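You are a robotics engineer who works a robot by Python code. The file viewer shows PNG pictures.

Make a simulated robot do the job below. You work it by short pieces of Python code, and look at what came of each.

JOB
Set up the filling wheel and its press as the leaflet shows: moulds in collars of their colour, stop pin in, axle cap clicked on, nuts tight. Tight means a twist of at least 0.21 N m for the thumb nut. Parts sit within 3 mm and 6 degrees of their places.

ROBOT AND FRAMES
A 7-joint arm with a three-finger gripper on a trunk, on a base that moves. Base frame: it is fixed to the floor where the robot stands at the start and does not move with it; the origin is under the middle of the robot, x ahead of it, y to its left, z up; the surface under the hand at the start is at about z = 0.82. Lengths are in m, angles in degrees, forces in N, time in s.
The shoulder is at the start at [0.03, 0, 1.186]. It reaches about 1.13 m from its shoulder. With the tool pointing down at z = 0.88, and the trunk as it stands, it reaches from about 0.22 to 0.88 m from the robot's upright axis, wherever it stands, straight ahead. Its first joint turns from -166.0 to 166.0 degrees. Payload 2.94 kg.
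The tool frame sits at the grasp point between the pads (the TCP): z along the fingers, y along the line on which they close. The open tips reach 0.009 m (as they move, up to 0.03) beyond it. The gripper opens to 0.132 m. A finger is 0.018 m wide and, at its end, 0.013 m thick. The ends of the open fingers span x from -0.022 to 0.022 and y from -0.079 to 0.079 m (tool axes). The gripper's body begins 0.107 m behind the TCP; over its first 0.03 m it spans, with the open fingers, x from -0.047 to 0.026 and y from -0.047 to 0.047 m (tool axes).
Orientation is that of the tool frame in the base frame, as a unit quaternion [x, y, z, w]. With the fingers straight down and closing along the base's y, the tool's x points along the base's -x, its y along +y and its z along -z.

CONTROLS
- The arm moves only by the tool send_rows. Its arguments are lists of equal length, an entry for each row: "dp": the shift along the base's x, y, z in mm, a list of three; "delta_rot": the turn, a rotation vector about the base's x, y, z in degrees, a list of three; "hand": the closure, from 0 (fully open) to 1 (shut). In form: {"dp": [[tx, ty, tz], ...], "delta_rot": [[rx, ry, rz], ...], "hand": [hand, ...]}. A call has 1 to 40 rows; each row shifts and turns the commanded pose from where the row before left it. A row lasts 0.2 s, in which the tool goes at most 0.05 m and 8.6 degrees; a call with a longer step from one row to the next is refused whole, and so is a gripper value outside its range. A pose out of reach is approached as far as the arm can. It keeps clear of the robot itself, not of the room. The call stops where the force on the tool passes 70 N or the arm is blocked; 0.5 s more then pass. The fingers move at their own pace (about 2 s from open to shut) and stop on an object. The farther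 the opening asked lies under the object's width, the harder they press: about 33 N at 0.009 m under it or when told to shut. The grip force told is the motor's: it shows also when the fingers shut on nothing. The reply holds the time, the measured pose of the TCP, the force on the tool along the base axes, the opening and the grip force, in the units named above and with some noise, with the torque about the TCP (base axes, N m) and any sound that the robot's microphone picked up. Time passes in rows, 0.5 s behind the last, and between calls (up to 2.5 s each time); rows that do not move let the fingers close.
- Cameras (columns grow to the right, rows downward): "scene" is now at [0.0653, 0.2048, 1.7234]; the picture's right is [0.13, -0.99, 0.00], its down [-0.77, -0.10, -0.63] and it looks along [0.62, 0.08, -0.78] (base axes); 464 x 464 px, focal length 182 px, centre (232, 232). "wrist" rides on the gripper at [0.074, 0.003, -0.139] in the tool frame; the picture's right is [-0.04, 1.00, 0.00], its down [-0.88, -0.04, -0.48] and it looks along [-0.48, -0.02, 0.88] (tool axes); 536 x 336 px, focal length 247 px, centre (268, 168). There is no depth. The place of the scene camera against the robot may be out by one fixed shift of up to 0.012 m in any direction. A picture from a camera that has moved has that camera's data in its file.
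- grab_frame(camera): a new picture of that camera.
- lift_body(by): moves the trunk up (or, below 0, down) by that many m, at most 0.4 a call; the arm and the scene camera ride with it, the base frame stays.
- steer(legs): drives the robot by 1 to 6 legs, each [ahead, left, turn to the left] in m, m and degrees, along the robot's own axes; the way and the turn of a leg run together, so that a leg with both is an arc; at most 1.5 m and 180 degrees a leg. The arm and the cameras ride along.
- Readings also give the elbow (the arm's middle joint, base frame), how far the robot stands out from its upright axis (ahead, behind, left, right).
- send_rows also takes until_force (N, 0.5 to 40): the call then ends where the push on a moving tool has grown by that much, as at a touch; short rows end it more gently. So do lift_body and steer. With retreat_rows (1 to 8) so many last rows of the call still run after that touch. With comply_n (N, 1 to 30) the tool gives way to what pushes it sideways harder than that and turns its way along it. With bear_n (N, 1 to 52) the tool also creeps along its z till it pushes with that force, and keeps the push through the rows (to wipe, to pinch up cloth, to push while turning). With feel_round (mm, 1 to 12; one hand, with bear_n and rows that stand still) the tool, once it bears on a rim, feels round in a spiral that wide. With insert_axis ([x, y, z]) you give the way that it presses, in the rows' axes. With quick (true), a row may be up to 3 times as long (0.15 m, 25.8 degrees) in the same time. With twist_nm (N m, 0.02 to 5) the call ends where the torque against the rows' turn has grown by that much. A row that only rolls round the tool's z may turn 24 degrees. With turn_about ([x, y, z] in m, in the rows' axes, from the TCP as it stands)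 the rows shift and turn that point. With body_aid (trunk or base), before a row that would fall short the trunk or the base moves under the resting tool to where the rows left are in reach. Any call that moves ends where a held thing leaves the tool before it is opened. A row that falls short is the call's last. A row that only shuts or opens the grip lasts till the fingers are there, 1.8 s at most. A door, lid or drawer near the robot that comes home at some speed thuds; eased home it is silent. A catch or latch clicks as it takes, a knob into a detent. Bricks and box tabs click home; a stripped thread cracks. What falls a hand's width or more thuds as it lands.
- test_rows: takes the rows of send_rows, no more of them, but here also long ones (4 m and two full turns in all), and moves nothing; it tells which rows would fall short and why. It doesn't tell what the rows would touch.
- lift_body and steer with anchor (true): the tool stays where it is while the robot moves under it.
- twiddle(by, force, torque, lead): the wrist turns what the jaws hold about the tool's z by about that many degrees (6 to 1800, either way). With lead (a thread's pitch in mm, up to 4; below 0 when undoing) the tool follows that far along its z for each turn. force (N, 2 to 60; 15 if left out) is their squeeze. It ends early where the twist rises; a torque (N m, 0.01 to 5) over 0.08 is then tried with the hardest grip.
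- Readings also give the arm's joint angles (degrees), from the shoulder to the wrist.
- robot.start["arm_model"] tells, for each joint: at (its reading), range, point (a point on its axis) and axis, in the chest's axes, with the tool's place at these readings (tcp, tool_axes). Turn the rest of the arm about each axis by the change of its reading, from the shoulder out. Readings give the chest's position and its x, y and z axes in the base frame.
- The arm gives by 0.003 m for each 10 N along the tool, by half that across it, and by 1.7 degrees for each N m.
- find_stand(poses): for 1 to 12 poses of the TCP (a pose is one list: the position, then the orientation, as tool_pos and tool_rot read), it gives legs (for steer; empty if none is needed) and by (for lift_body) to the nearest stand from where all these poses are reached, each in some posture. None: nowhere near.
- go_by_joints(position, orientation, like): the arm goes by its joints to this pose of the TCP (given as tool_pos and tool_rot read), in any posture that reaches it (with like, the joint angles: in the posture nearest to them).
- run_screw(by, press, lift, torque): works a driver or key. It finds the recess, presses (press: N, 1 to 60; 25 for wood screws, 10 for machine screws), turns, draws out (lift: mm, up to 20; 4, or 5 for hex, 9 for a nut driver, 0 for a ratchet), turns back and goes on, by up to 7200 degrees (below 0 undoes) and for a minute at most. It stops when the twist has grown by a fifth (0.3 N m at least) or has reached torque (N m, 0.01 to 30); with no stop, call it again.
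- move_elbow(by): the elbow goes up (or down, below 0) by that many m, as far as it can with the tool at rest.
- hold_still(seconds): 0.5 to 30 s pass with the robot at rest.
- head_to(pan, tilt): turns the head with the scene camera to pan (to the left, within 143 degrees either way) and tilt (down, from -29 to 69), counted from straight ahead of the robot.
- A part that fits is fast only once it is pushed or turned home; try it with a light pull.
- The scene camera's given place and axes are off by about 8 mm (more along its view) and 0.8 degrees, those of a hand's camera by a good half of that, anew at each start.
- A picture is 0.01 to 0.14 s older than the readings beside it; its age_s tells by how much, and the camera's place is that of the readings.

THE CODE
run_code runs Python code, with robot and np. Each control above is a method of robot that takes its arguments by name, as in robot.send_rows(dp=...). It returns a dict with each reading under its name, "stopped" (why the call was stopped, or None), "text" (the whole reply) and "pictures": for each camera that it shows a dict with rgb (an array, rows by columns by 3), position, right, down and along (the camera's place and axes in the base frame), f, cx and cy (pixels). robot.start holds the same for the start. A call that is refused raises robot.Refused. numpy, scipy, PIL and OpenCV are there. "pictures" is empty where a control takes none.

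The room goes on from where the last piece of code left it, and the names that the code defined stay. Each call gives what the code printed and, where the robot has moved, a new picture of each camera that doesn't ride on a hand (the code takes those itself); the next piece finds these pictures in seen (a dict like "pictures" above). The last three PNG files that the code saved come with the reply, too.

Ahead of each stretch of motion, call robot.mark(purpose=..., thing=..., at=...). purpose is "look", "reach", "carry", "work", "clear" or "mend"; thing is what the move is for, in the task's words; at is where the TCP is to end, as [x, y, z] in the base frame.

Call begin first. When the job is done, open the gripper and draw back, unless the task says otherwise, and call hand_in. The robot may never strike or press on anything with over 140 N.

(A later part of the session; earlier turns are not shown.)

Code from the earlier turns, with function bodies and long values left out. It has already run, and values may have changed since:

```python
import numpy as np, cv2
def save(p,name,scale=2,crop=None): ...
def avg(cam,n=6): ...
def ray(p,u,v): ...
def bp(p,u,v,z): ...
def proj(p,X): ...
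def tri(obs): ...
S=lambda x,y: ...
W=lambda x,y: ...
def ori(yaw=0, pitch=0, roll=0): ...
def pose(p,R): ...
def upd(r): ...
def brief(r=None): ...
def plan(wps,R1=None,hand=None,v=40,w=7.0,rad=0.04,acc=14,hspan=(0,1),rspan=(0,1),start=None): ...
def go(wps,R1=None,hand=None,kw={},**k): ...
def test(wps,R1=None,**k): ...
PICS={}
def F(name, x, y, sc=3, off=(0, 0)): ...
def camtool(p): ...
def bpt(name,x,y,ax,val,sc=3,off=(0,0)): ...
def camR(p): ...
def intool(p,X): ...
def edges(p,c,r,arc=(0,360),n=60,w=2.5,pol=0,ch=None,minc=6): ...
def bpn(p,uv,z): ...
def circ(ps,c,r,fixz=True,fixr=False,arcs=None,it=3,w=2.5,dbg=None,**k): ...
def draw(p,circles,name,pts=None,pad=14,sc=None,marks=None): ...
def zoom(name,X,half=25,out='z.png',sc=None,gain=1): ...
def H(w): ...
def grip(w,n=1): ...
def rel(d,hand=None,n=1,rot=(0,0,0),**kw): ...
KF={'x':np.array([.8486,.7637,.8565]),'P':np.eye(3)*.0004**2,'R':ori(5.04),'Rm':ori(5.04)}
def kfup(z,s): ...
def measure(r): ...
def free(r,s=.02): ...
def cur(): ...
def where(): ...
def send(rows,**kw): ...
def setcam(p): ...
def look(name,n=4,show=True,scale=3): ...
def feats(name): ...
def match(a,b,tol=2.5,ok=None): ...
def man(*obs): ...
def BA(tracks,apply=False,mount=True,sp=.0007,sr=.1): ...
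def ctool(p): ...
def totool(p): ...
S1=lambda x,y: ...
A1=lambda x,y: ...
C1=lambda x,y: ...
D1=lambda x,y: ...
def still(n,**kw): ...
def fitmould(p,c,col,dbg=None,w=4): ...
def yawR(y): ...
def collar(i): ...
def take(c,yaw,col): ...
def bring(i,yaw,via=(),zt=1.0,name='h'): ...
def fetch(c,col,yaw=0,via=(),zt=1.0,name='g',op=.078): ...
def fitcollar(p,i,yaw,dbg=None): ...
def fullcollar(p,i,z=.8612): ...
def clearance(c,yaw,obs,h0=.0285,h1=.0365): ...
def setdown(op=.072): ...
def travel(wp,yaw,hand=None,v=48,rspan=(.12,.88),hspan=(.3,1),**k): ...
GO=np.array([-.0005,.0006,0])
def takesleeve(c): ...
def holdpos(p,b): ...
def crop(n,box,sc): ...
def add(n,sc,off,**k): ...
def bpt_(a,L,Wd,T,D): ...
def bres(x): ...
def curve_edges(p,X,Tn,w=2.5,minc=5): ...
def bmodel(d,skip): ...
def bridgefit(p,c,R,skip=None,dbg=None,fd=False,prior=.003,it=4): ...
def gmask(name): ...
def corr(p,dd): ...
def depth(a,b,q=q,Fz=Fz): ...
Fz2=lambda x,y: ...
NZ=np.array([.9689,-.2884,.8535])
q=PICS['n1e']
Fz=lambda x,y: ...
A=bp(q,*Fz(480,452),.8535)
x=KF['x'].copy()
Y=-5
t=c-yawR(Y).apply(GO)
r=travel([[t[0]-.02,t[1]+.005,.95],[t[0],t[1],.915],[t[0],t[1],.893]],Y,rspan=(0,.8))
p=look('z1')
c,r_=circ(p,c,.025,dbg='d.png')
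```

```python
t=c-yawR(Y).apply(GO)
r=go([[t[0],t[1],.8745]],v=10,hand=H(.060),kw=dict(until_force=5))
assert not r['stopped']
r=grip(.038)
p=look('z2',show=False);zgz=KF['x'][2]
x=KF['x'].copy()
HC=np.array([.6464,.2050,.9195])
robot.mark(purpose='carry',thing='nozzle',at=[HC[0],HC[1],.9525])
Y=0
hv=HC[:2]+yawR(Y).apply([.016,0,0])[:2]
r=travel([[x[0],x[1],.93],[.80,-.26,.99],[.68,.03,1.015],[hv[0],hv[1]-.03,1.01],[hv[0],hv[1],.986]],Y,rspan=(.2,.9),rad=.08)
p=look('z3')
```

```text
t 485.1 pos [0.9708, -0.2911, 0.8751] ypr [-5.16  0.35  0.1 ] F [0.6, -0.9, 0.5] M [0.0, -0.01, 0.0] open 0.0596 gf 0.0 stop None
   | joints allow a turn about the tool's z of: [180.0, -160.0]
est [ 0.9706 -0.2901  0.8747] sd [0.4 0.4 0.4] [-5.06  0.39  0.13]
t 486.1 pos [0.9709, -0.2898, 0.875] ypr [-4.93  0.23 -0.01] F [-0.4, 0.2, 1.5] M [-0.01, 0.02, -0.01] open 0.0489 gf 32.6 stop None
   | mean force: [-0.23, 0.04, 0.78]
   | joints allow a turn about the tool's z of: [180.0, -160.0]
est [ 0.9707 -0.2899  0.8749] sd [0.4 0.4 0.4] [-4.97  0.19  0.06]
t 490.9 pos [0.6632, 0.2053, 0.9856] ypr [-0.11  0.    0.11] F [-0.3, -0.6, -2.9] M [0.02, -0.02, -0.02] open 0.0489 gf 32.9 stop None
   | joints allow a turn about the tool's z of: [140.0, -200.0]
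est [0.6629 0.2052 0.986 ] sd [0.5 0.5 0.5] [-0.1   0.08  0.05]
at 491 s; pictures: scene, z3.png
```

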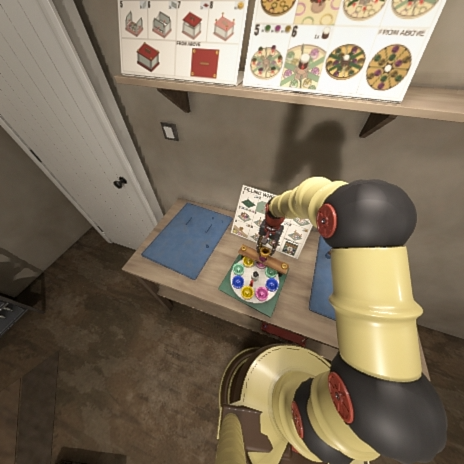

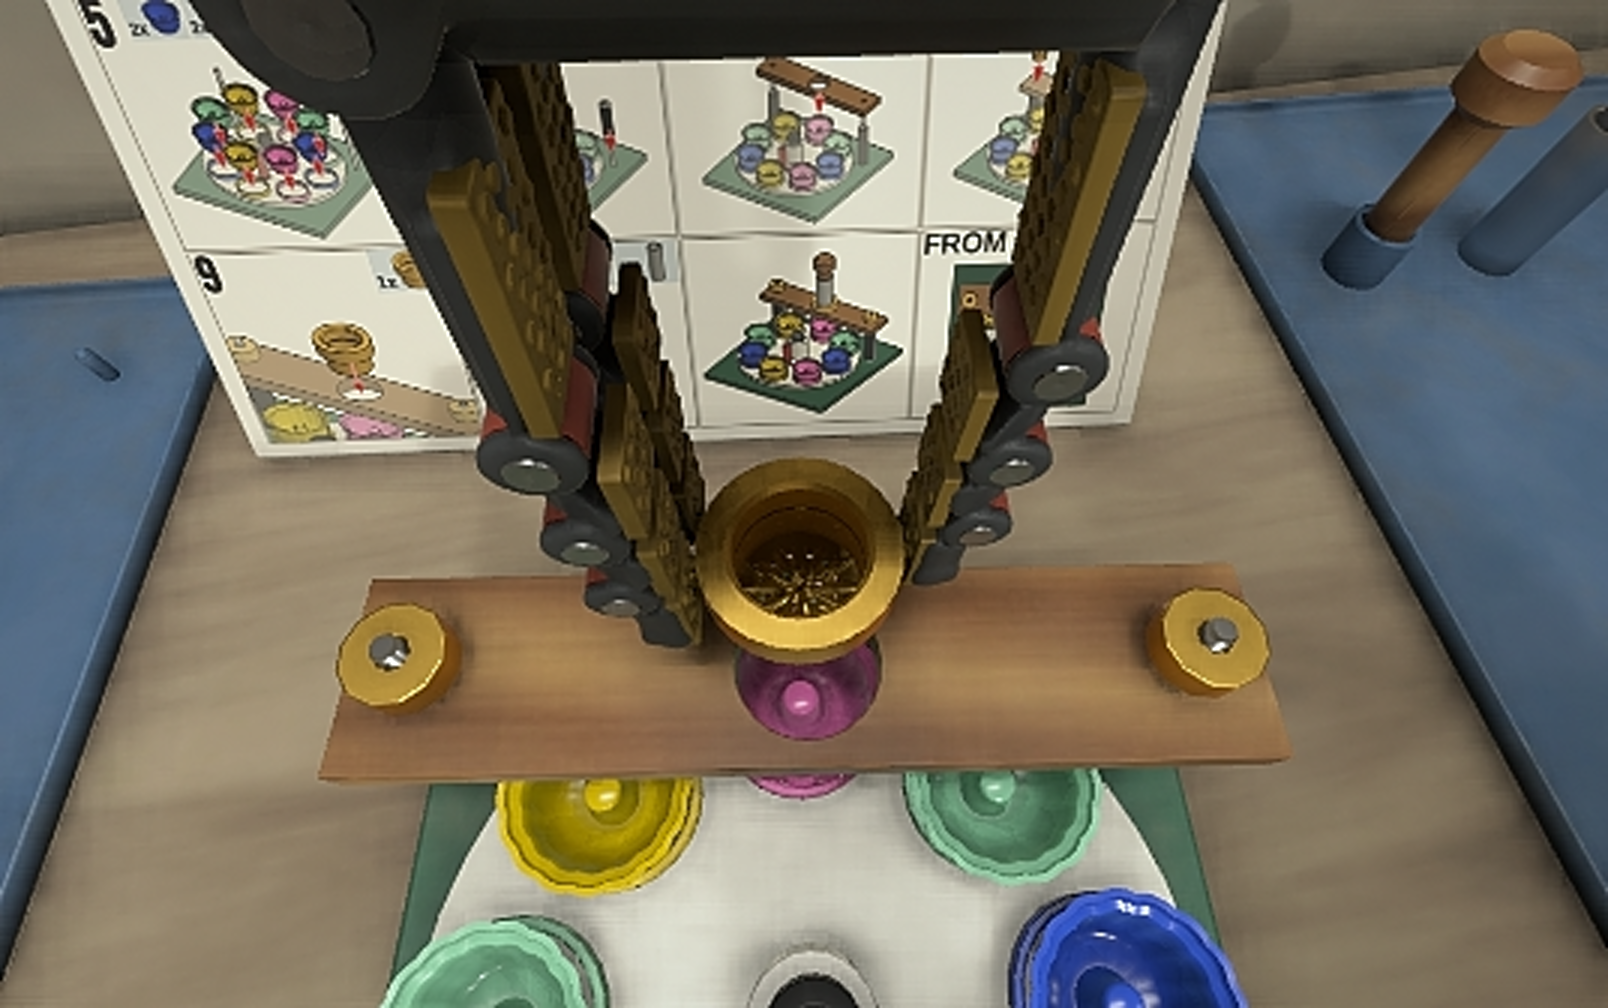

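```python
p=PICS['z3'];q=totool(p)
zt=.8535-zgz;print(zt)
cn2,_=circ(totool(PICS['z2']),[-.0005,.0006,zt],.025)
cn,rn=circ(q,[-.0005,.0006,zt],.025,dbg='d.png')
# bridge height from the nuts' spacing
for z in(.934,.936):
    a,_=circ(p,bp(*F('z3',392,654),z),.0135);b,_=circ(p,bp(*F('z3',1215,638),z),.0135);print(z,np.linalg.norm(a-b),(a+b)/2)
ch,rh=circ(p,bp(*F('z3',808,672),.9195),.0207,arcs=[(80,280)],dbg='d2.png')
ch2,rh=circ(p,ch,.0207,arcs=[(80,280)],fixr=True)
```

```text
-0.021391591398398302
circle [-0.0016  0.0008 -0.0214] r 0.0249 n 59 med px 0.11
circle [-0.0017  0.0008 -0.0214] r 0.0248 n 59 med px 0.11
circle [0.6495 0.3138 0.934 ] r 0.0136 n 60 med px 0.27
circle [0.6443 0.097  0.934 ] r 0.0133 n 60 med px 0.15
0.934 0.21687276598369512 [0.6469 0.2054 0.934 ]
circle [0.6488 0.3127 0.936 ] r 0.0135 n 60 med px 0.27
circle [0.6437 0.0981 0.936 ] r 0.0131 n 60 med px 0.16
0.936 0.21459880323188701 [0.6463 0.2054 0.936 ]
circle [0.646  0.2047 0.9195] r 0.0207 n 32 med px 0.22
circle [0.646  0.2047 0.9195] r 0.0207 n 32 med px 0.19
at 491 s; pictures: d.png, d2.png
```

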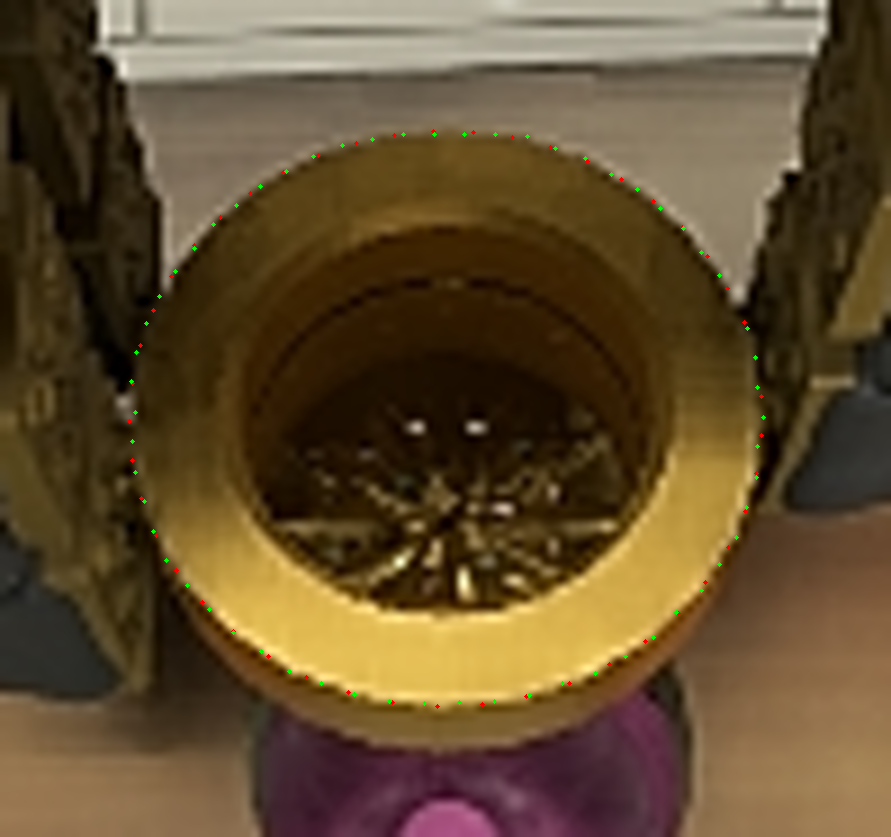

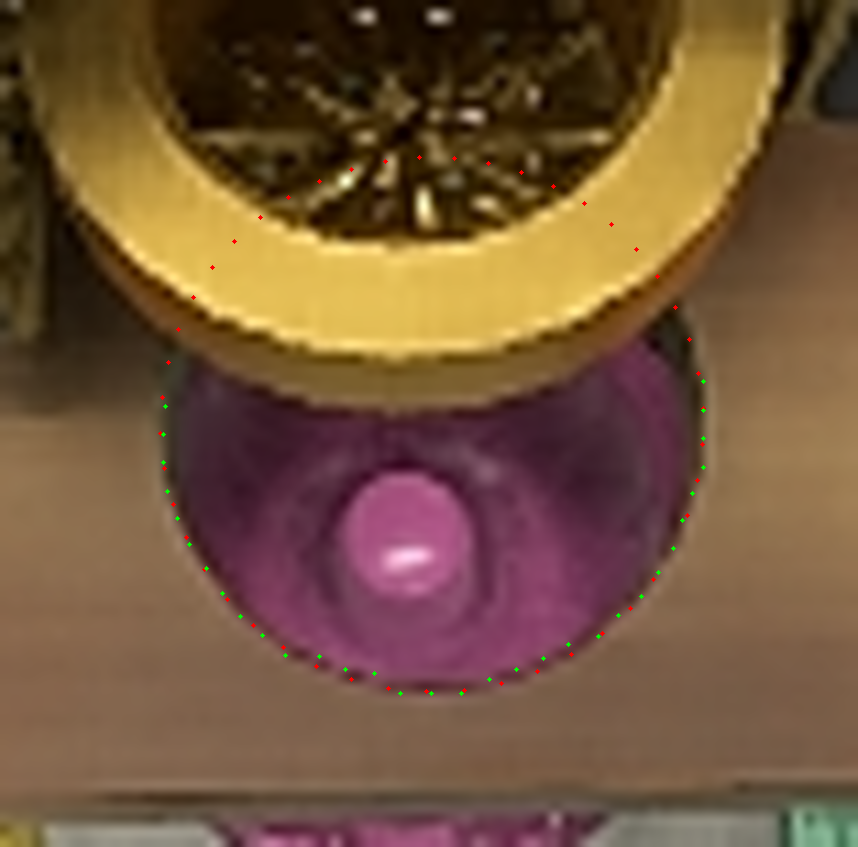

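```python
nb=np.array([-.0016,.0008,-.0494])
Hc=np.array([.6462,.2047,.919])
t=Hc-(holdpos(p,nb)-p['t']);print(t)
r=go([[t[0],t[1],t[2]+.009],[t[0],t[1],t[2]+.004]],v=8,rad=.006)
r=go([[t[0],t[1],.949]],v=3,kw=dict(until_force=5))
p2=look('z4')
```

```text
[0.6479 0.2039 0.9684]
t 492.0 pos [0.6491, 0.2034, 0.9707] ypr [-0.11  0.    0.  ] F [0.0, 0.6, -2.5] M [0.0, 0.01, -0.02] open 0.0489 gf 33.0 stop None
   | joints allow a turn about the tool's z of: [140.0, -200.0]
est [0.6482 0.2039 0.9719] sd [0.4 0.4 0.4] [-0.07  0.04  0.02]
t 493.1 pos [0.6488, 0.2036, 0.9667] ypr [-0.11  0.11 -0.  ] F [-1.7, 0.1, 0.9] M [0.06, 0.0, -0.03] open 0.0489 gf 32.9 stop stopped in row 3: the force on the tool changed by as much as was asked; the commanded pose now lies on the row's line, as far along as the tool got
   | joints allow a turn about the tool's z of: [140.0, -200.0]
   | stopped in row 3: the force on the tool changed by as much as was asked; the commanded pose now lies on the row's line, as far along as the tool got
est [0.6484 0.204  0.9673] sd [0.4 0.4 0.6] [-0.07  0.12  0.04]
at 493 s; pictures: scene, z4.png
```

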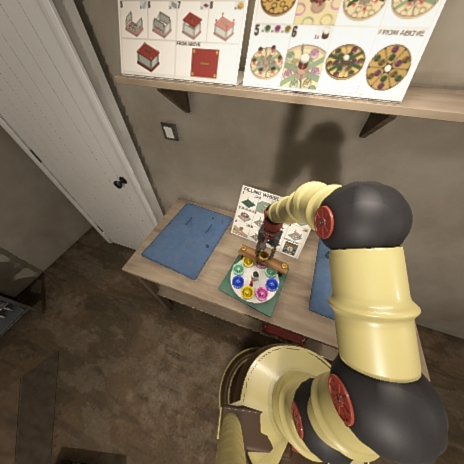

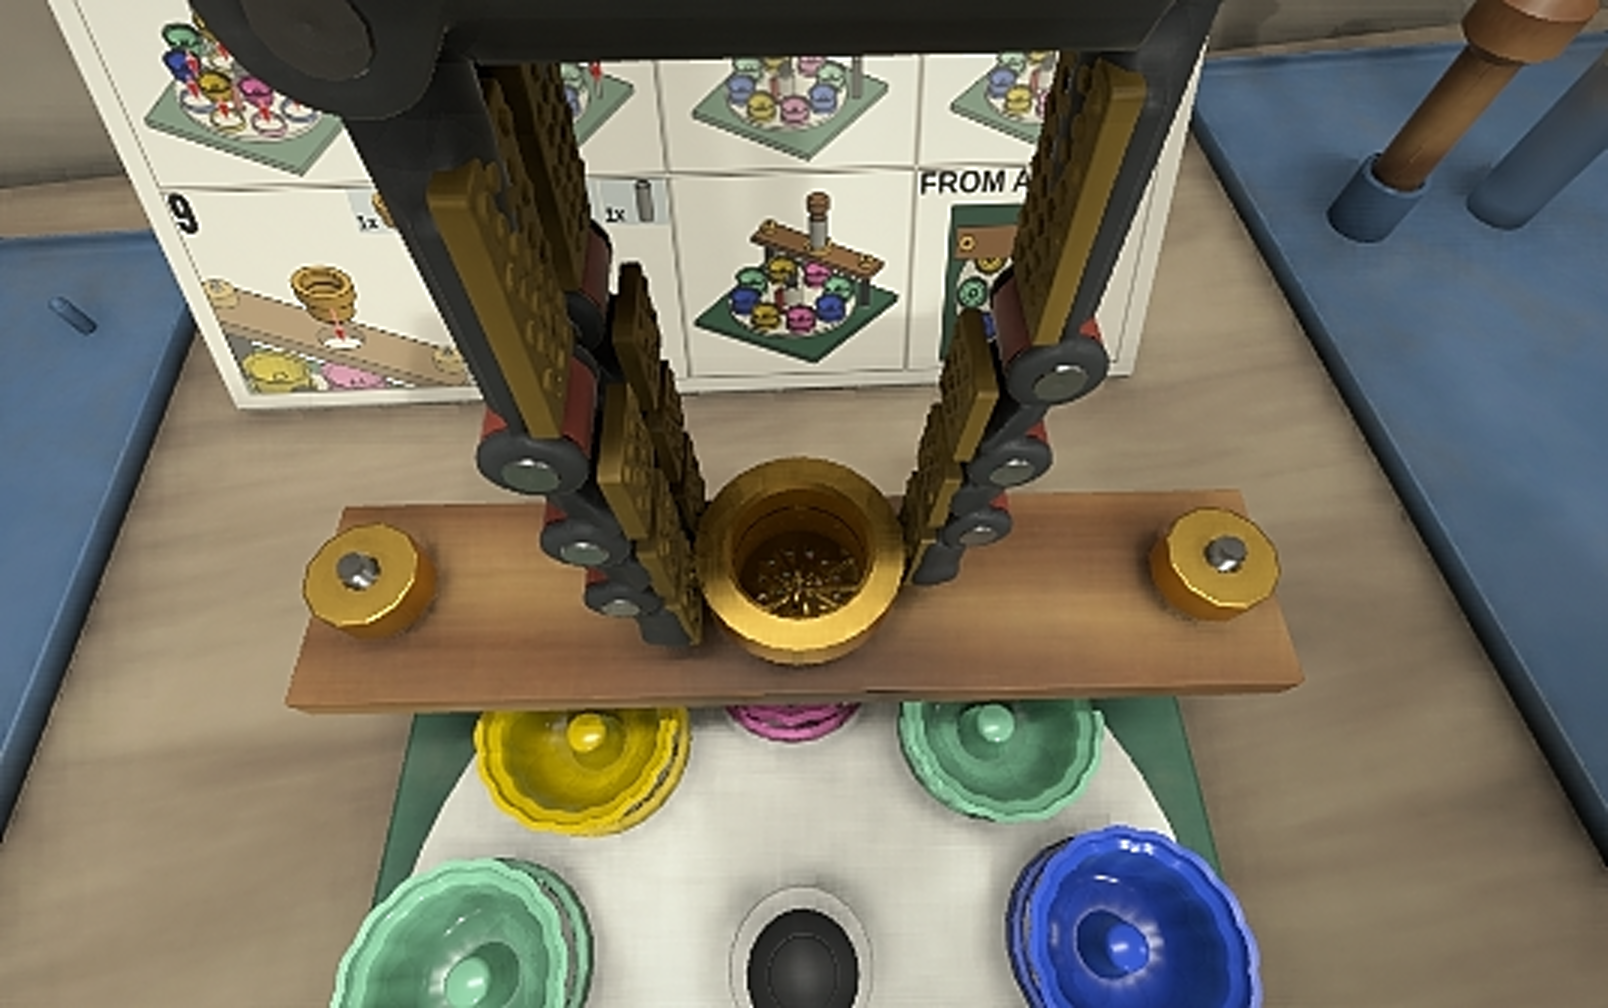

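```python
def nutmid(nm,A,B,z=.934):
    p=PICS[nm]
    for it in range(2):
        a,_=circ(p,bp(*F(nm,*A),z),.0135);b,_=circ(p,bp(*F(nm,*B),z),.0135);d=np.linalg.norm(a-b)
        if it==0: z=p['position'][2]-(p['position'][2]-z)*.2169/d
    return (a+b)/2
m3=nutmid('z3',(392,654),(1215,638));m4=nutmid('z4',(362,575),(1221,558));print(m3,m4)
h3,_=circ(PICS['z3'],[.646,.2047,m3[2]-.0155],.0207,arcs=[(80,280)])
h4=m4+h3-m3
p=PICS['z4']
cn,rn=circ(totool(p),[-.0016,.0008,zt],.025)
print('hole',h4,'nozzle',holdpos(p,[cn[0],cn[1],-.0494]))
```

```text
circle [0.6495 0.3138 0.934 ] r 0.0136 n 60 med px 0.27
circle [0.6443 0.097  0.934 ] r 0.0133 n 60 med px 0.15
circle [0.6495 0.3138 0.934 ] r 0.0136 n 60 med px 0.25
circle [0.6443 0.097  0.934 ] r 0.0133 n 60 med px 0.15
circle [0.6497 0.3143 0.934 ] r 0.0136 n 60 med px 0.26
circle [0.6447 0.0984 0.934 ] r 0.0132 n 60 med px 0.17
circle [0.65   0.3148 0.9332] r 0.0137 n 60 med px 0.25
circle [0.6451 0.0979 0.9332] r 0.0133 n 60 med px 0.18
[0.6469 0.2054 0.934 ] [0.6475 0.2063 0.9332]
circle [0.6463 0.2047 0.9185] r 0.0208 n 32 med px 0.19
circle [-0.0017  0.0008 -0.0214] r 0.0249 n 59 med px 0.12
hole [0.6469 0.2056 0.9177] nozzle [0.6466 0.2049 0.9179]
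at 493 s; pictures: none, as the robot has not moved
```

```python
g=robot.grab_frame(camera='wrist');print([k for k in g])
if 'moment' in g:
    G=[robot.grab_frame(camera='wrist') for i in range(12)]
    print(np.mean([a['ft_force'] for a in G],0),np.mean([a['moment'] for a in G],0),np.std([a['moment'] for a in G],0),np.mean([a['tool_pos'] for a in G],0))
```

```text
['stopped', 'text', 'taken', 'pictures']
at 493 s; pictures: none, as the robot has not moved
```

```python
r=still(25,bear_n=8,feel_round=2)
print(r['text'])
p=look('z5')
```

```text
t 497.6 pos [0.647, 0.2056, 0.9539] ypr [-0.11  0.11  0.11] F [0.7, 0.4, -0.2] M [-0.02, 0.0, -0.03] open 0.0489 gf 32.6 stop stopped in row 20: it sank and bears again, or is held from two sides; the commanded pose is now the measured one
   | mean force: [-1.98, 0.4, 3.8]
   | joints allow a turn about the tool's z of: [140.0, -200.0]
   | the tool went since the first touch: [-0.0009, 0.0009, -0.0138]
   | stopped in row 20: it sank and bears again, or is held from two sides; the commanded pose is now the measured one
est [0.6473 0.2057 0.9541] sd [0.6 0.6 0.6] [-0.12  0.06  0.08]
clock: 497.6
tool_pos: [0.647, 0.2056, 0.9539]
tool_rot: [0.001, 1.0, 0.001, -0.001]
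ft_force: [0.7, 0.4, -0.2]
mean force: [-1.98, 0.4, 3.8]
moment: [-0.02, 0.0, -0.03]
opening: 0.0489
grip_force: 32.6
joint angles: [-10.2, 12.4, 35.9, 93.0, 0.2, 38.4, 30.8]
elbow: [0.3912, 0.0537, 1.5226]
joints allow a turn about the tool's z of: [140.0, -200.0]
the tool went since the first touch: [-0.0009, 0.0009, -0.0138]
trunk travel left (down, up): [-0.25, 0.29]
robot x, y, heading: [0.1592, -0.0864, 20.3]
stands out: [0.619, 0.297, 0.286, 0.27]
chest position: [0.1607, -0.0803, 1.1835]
chest axes: [[0.9359, 0.3523, -0.0046], [-0.3523, 0.9359, -0.0017], [0.0037, 0.0032, 1.0]]
head pan, tilt: [7.5, 50.8]
stopped in row 20: it sank and bears again, or is held from two sides; the commanded pose is now the measured one
at 498 s; pictures: scene, z5.png
```

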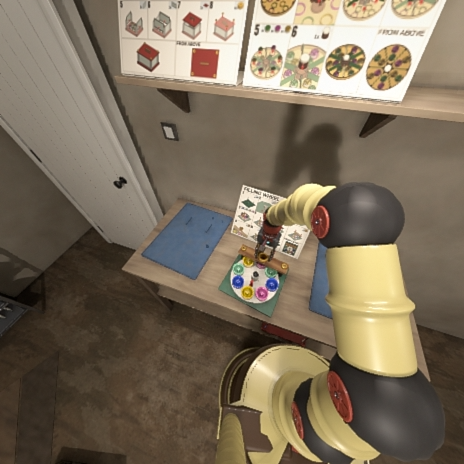

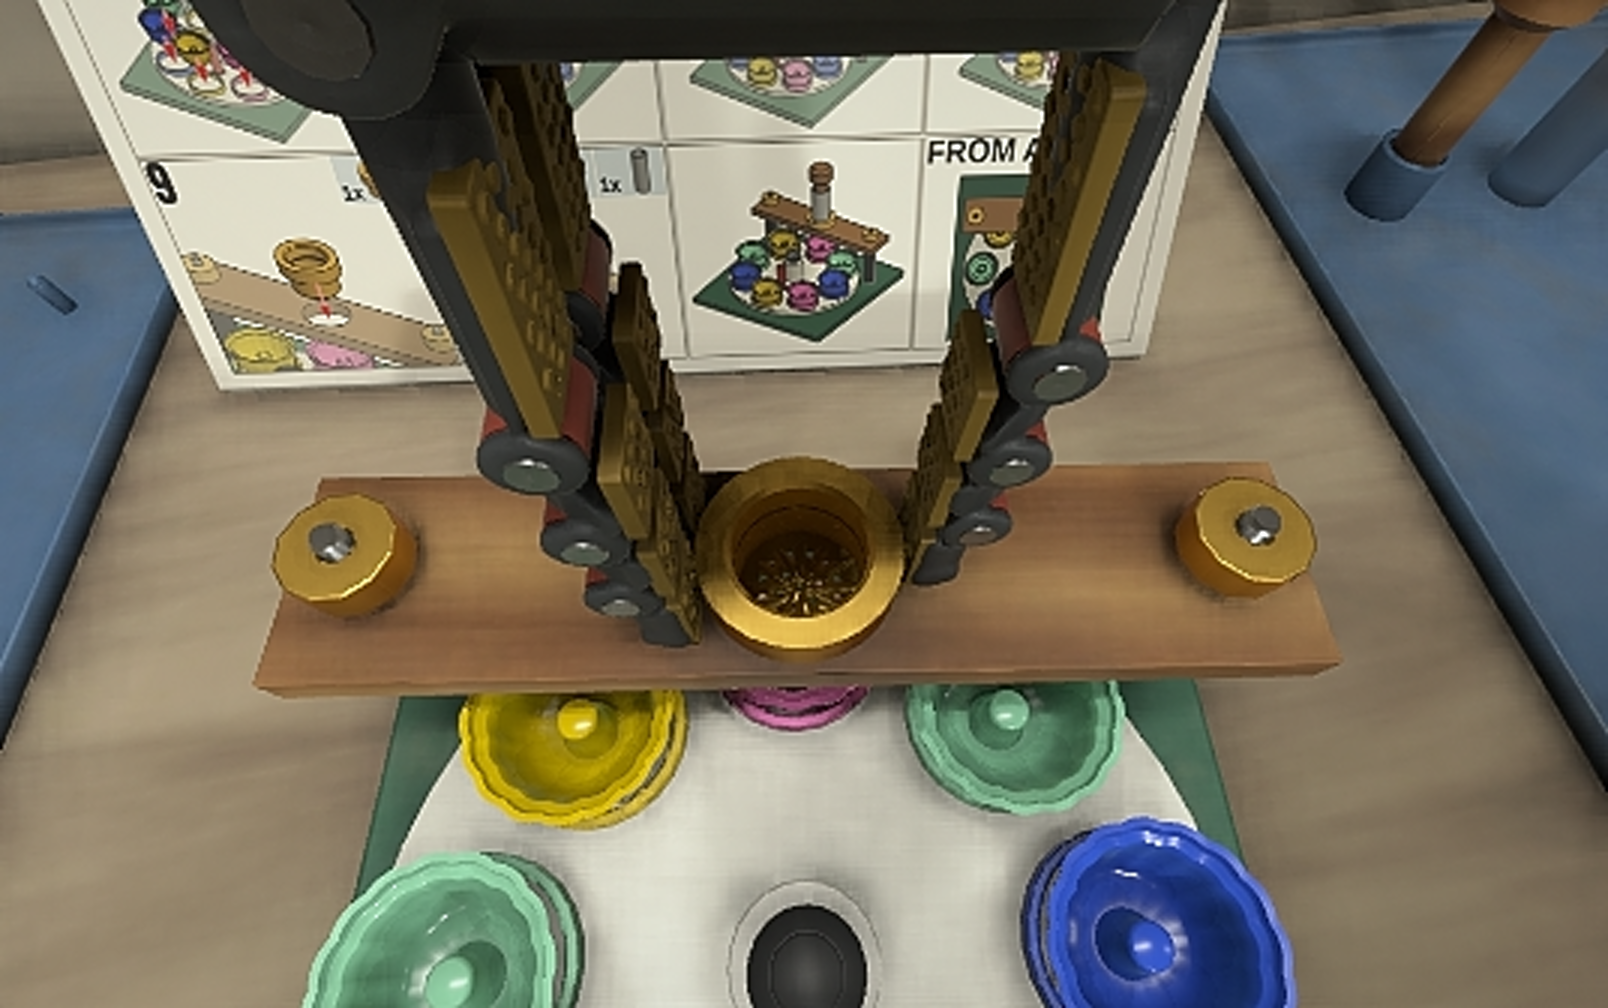

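```python
x=KF['x'].copy()
robot.mark(purpose='clear',thing='nozzle',at=[x[0],x[1],1.0])
r=grip(.060)
p=look('z6',show=False)
robot.mark(purpose='reach',thing='barrel',at=[.8935,-.1895,.905])
Y=-60
r=travel([[x[0],x[1],1.005],[.72,-.06,1.005],[.87,-.195,.995],[.894,-.19,.942]],Y,hand=H(.048),hspan=(.3,1),rspan=(.12,.75),rad=.06)
p=look('r1')
m6=nutmid('z6',(336,548),(1254,530))
for z in(m6[2]-.004,m6[2]-.002,m6[2]): circ(PICS['z6'],[.646,.2055,z],.025)
print(m6)
```

```text
t 498.3 pos [0.6465, 0.2039, 0.9537] ypr [-0.11  0.11 -0.  ] F [0.4, -0.2, 0.0] M [0.02, -0.02, 0.03] open 0.0598 gf 0.0 stop None
   | mean force: [0.24, -0.15, -0.61]
   | joints allow a turn about the tool's z of: [140.0, -200.0]
est [0.6469 0.205  0.9541] sd [0.5 0.5 0.5] [-0.13  0.11  0.  ]
t 502.7 pos [0.8954, -0.1897, 0.9402] ypr [-60.     0.1   -0.06] F [1.0, 1.2, 0.3] M [-0.02, 0.02, 0.01] open 0.0482 gf 0.2 stop None
   | joints allow a turn about the tool's z of: [120.0, -220.0]
est [ 0.8949 -0.1898  0.9411] sd [0.5 0.5 0.5] [-60.03   0.09  -0.08]
circle [0.6501 0.3152 0.934 ] r 0.0136 n 59 med px 0.24
circle [0.6449 0.0986 0.934 ] r 0.0136 n 59 med px 0.28
circle [0.6502 0.3153 0.9338] r 0.0136 n 59 med px 0.23
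circle [0.645  0.0985 0.9338] r 0.0136 n 59 med px 0.28
circle [0.6467 0.206  0.9298] r 0.0253 n 57 med px 0.12
circle [0.6458 0.206  0.9318] r 0.0250 n 57 med px 0.12
circle [0.6449 0.206  0.9338] r 0.0246 n 57 med px 0.12
[0.6476 0.2069 0.9338]
at 503 s; pictures: scene, r1.png
```

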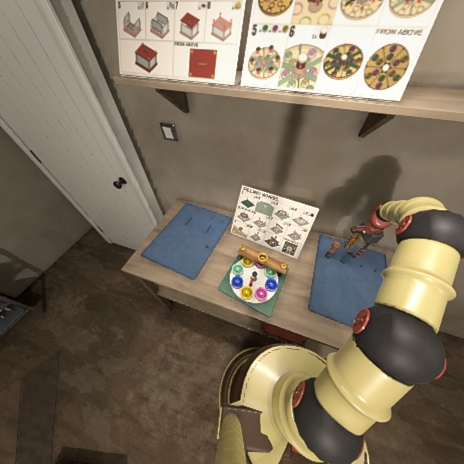

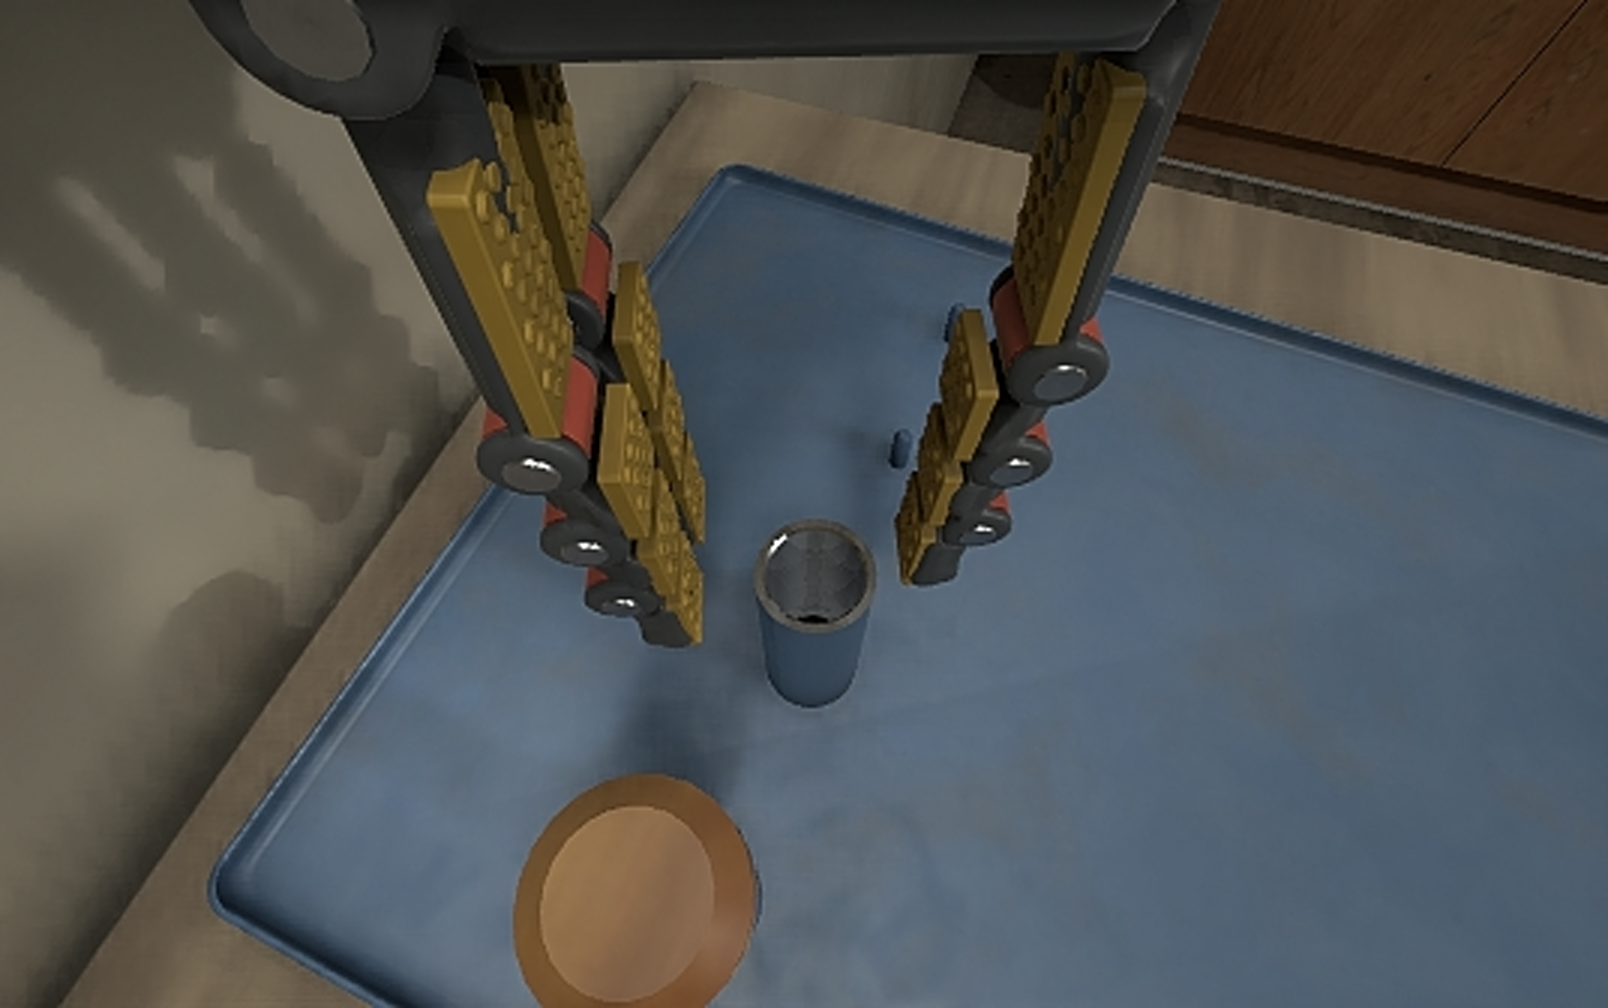

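```python
p=PICS['r1']
zoom('r1',(815,610),40,'z.png',gain=1.4)
c,r_=circ(p,bp(*F('r1',815,575),.9024),.0162,dbg='d.png',w=1.8);print(intool(p,c))
cb,rb=circ(p,[c[0],c[1],.8255],.0162,arcs=[(40,200)],dbg='d2.png')
ck,rk=circ(p,bp(*F('r1',627,903),.945),.015)
```

```text
z.png sc 11 off (231, 163)
circle [ 0.8913 -0.1902  0.9024] r 0.0158 n 57 med px 0.11
[ 0.0014 -0.0032  0.0387]
circle [ 0.8913 -0.1893  0.8255] r 0.0155 n 26 med px 0.09
circle [ 0.8848 -0.1103  0.945 ] r 0.0137 n 56 med px 0.09
at 503 s; pictures: z.png, d.png, d2.png
```

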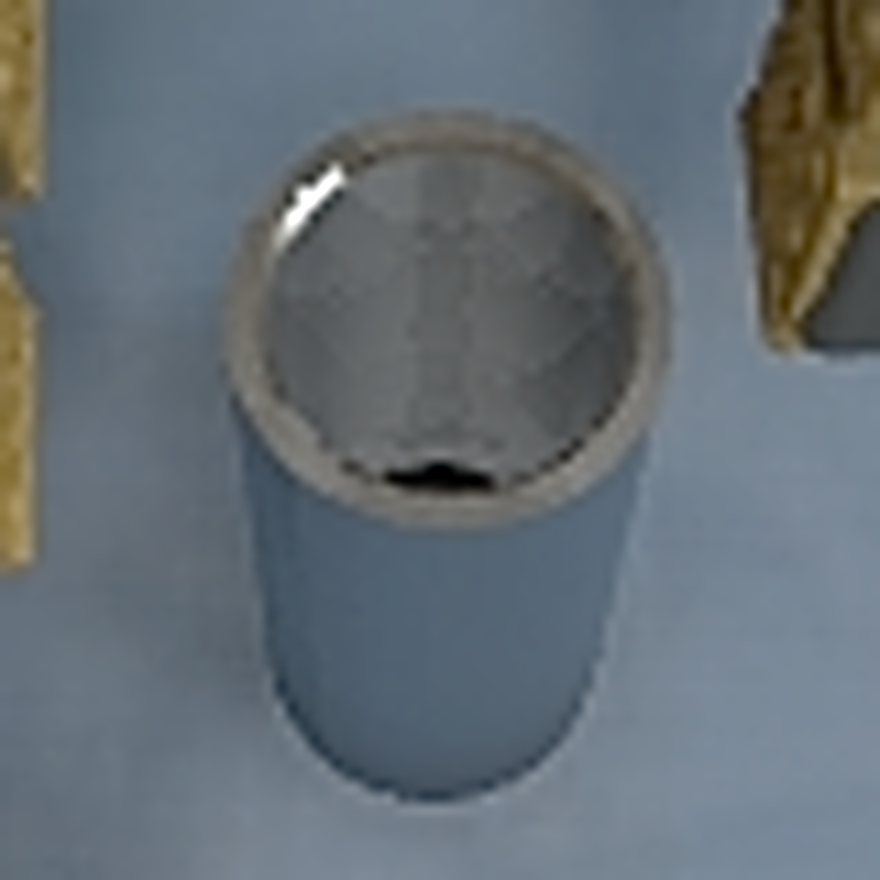

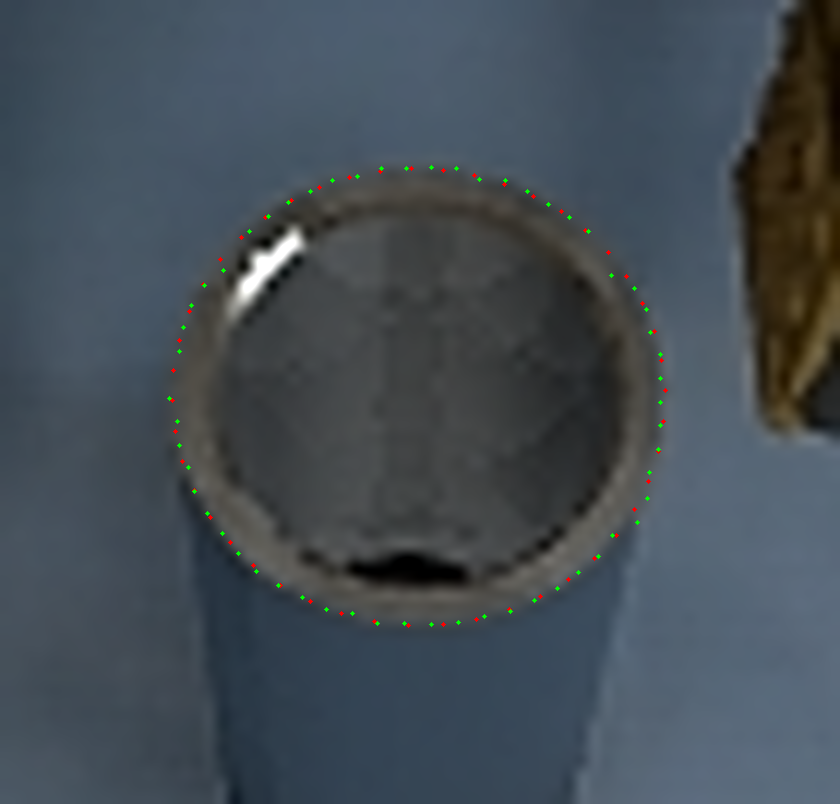

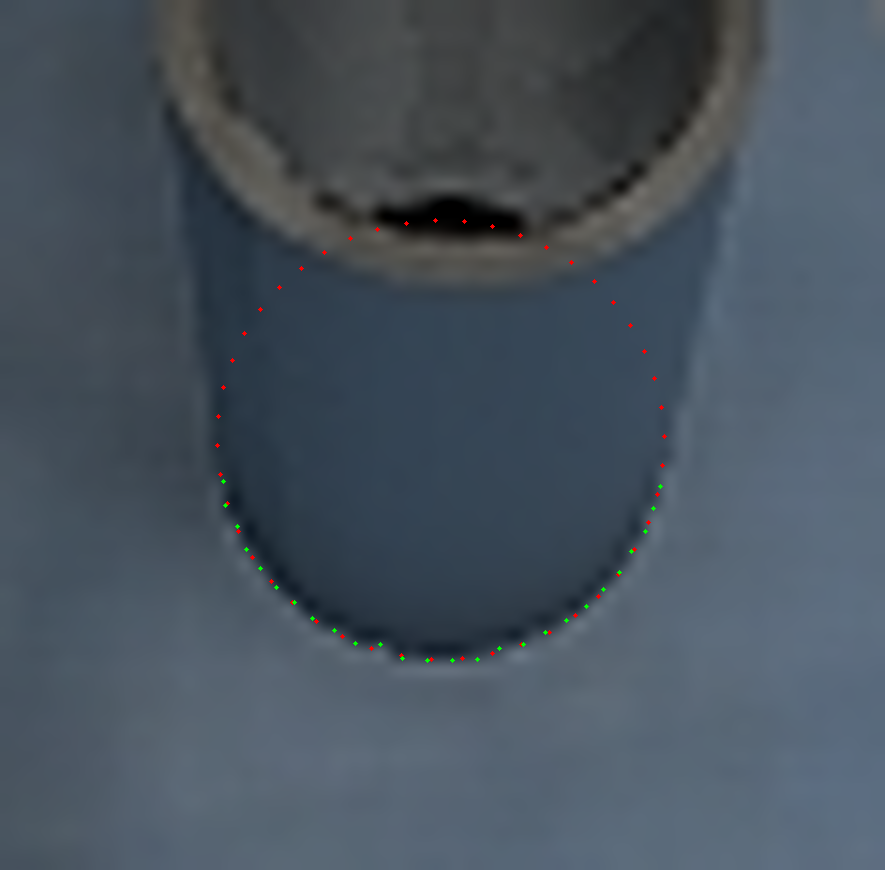

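```python
c=np.array([.8913,-.1899,.903])
t=c-yawR(Y).apply([-.001,.0007,0])
r=go([[t[0],t[1],.934],[t[0],t[1],.908]],v=10,hand=H(.043),rad=.004,kw=dict(until_force=4))
assert not r['stopped']
r=grip(.020)
p=look('r2');zgb=KF['x'][2]
cn,rn=circ(totool(p),[-.001,.0007,.903-zgb],.0158,w=1.8)
```

```text
t 504.5 pos [0.8903, -0.1925, 0.9075] ypr [-60.     0.2   -0.11] F [0.4, -0.1, -0.4] M [0.01, 0.0, -0.01] open 0.043 gf 0.1 stop None
   | joints allow a turn about the tool's z of: [120.0, -220.0]
est [ 0.8907 -0.1916  0.9078] sd [0.4 0.4 0.4] [-60.02   0.24  -0.18]
t 505.6 pos [0.8911, -0.1927, 0.9086] ypr [-60.     0.06   0.1 ] F [0.1, -0.8, -0.6] M [-0.02, -0.02, -0.02] open 0.031 gf 31.2 stop None
   | mean force: [-0.03, -0.21, -0.05]
   | joints allow a turn about the tool's z of: [120.0, -220.0]
est [ 0.8907 -0.1919  0.908 ] sd [0.4 0.4 0.4] [-60.06   0.13   0.03]
circle [-0.0013  0.0004 -0.005 ] r 0.0158 n 56 med px 0.16
at 506 s; pictures: scene, r2.png
```

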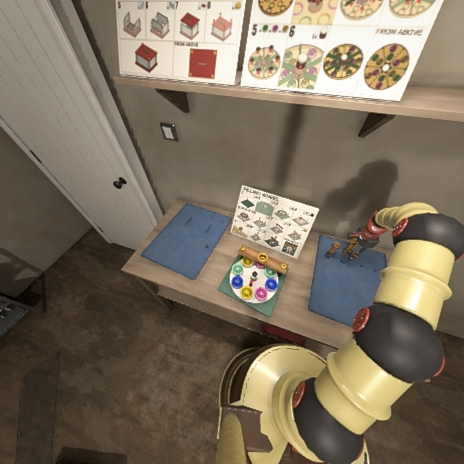

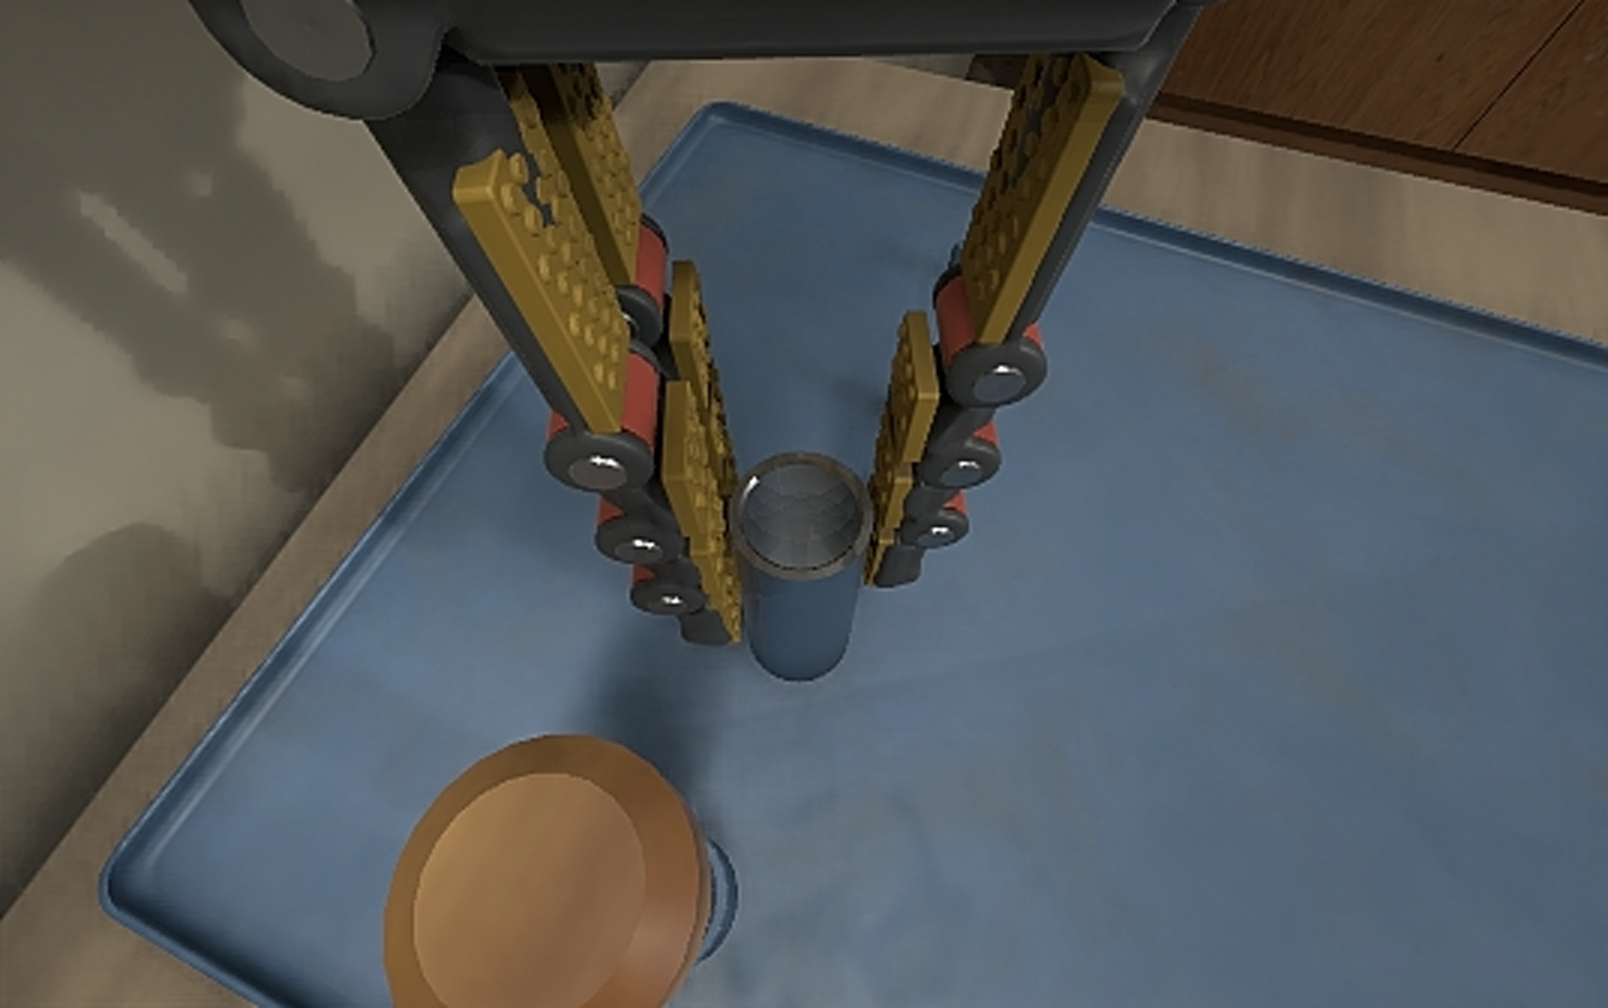

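```python
x=KF['x'].copy()
NC=np.array([.6462,.2055,.9315])
robot.mark(purpose='carry',thing='barrel',at=[NC[0],NC[1],1.0])
Y=0
hv=NC[:2]+yawR(Y).apply([.020,0,0])[:2]
r=travel([[x[0],x[1],1.02],[.74,-.08,1.055],[hv[0],hv[1]-.04,1.05],[hv[0],hv[1],1.026]],Y,rspan=(.25,.9),rad=.05)
p=look('r3')
```

```text
t 510.2 pos [0.6638, 0.2039, 1.0274] ypr [0.   0.11 0.  ] F [0.4, -0.3, -1.3] M [0.02, -0.01, 0.01] open 0.031 gf 31.5 stop None
   | joints allow a turn about the tool's z of: [140.0, -200.0]
est [0.6646 0.2047 1.0273] sd [0.5 0.5 0.5] [-0.02  0.15  0.02]
at 510 s; pictures: scene, r3.png
```

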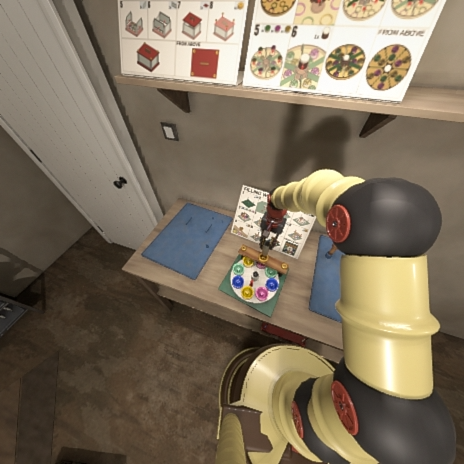

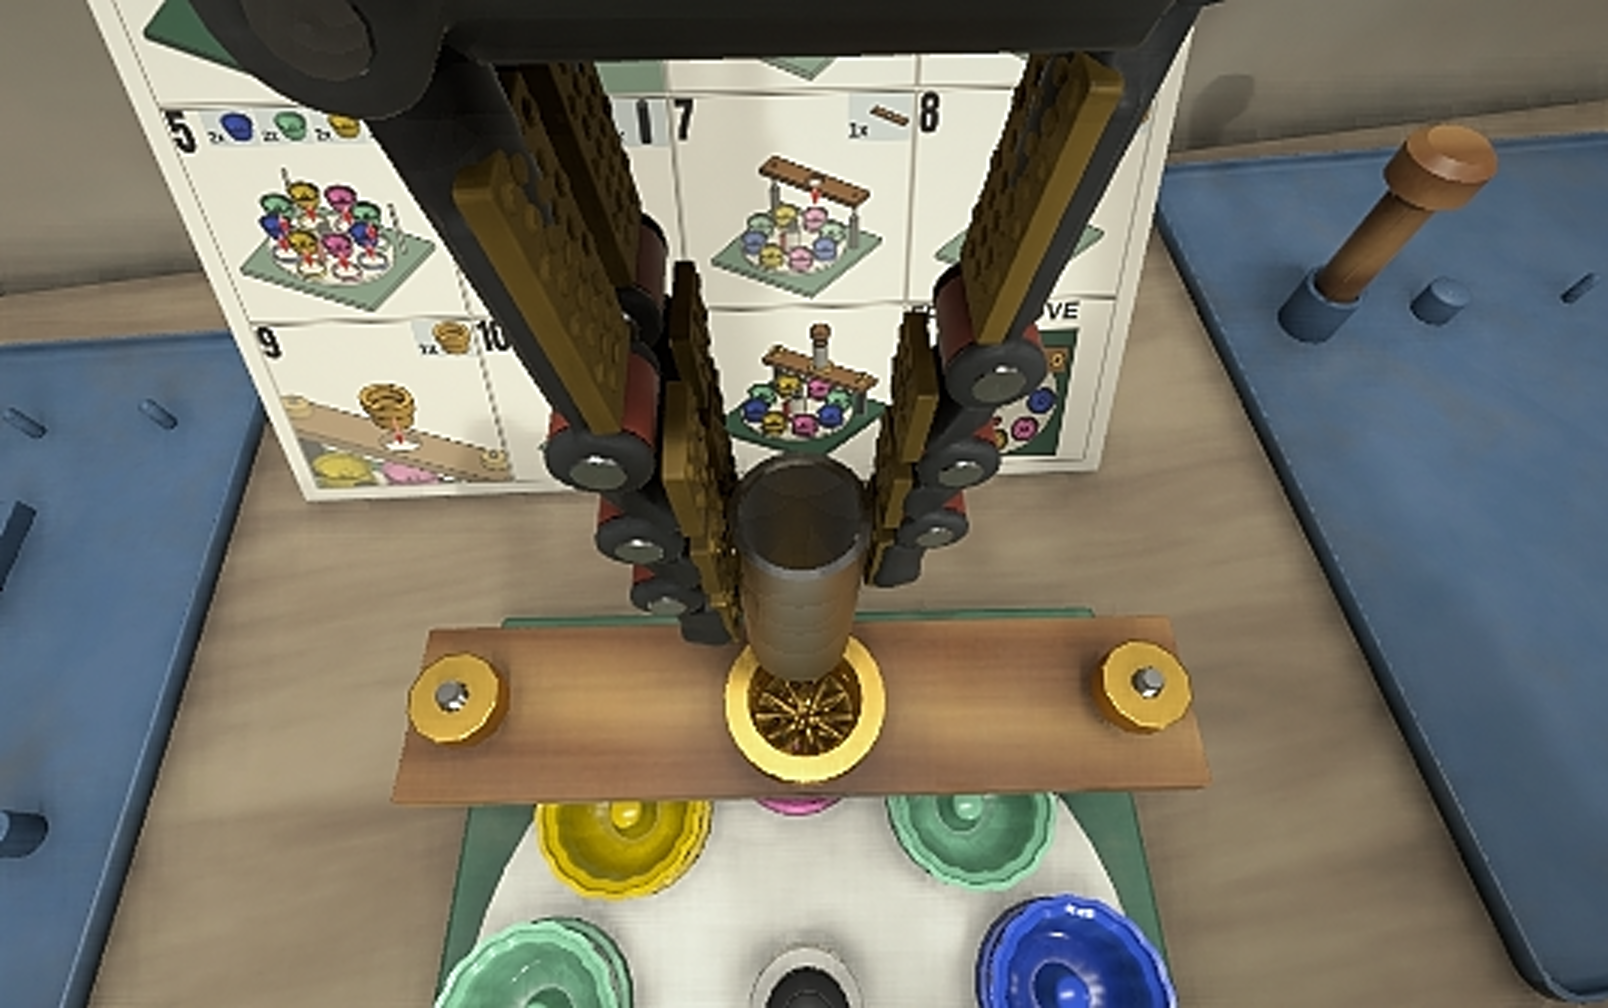

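```python
p=PICS['r3'];q=totool(p)
zb=.8255-zgb;print(zb)
b2,_=circ(totool(PICS['r2']),[-.001,.0005,zb],.0156,arcs=[(100,260)])
b3,_=circ(q,b2,.0156,arcs=[(110,250)],dbg='d.png',w=1.5)
b3f,_=circ(q,b2,.0156,arcs=[(110,250)],fixr=True,w=1.5)
m=nutmid('r3',(454,698),(1146,686));print(m)
nc,_=circ(p,bp(*F('r3',805,705),m[2]-.0025),.025,arcs=[(50,310)],dbg='d2.png')
ni,_=circ(p,nc,.0175,arcs=[(60,300)])
```

```text
-0.08248167290365604
circle [-0.0017  0.0013 -0.0825] r 0.0156 n 26 med px 0.10
circle [-0.0015  0.0014 -0.0825] r 0.0158 n 23 med px 0.10
circle [-0.0018  0.0015 -0.0825] r 0.0156 n 22 med px 0.18
circle [0.6497 0.3136 0.934 ] r 0.0133 n 59 med px 0.18
circle [0.6446 0.0982 0.934 ] r 0.0132 n 60 med px 0.12
circle [0.6501 0.3143 0.9325] r 0.0134 n 59 med px 0.16
circle [0.645  0.0975 0.9325] r 0.0133 n 60 med px 0.13
[0.6475 0.2059 0.9325]
circle [0.6459 0.2048 0.93  ] r 0.0251 n 43 med px 0.10
circle [0.6459 0.2049 0.93  ] r 0.0180 n 40 med px 0.09
at 510 s; pictures: d.png, d2.png
```

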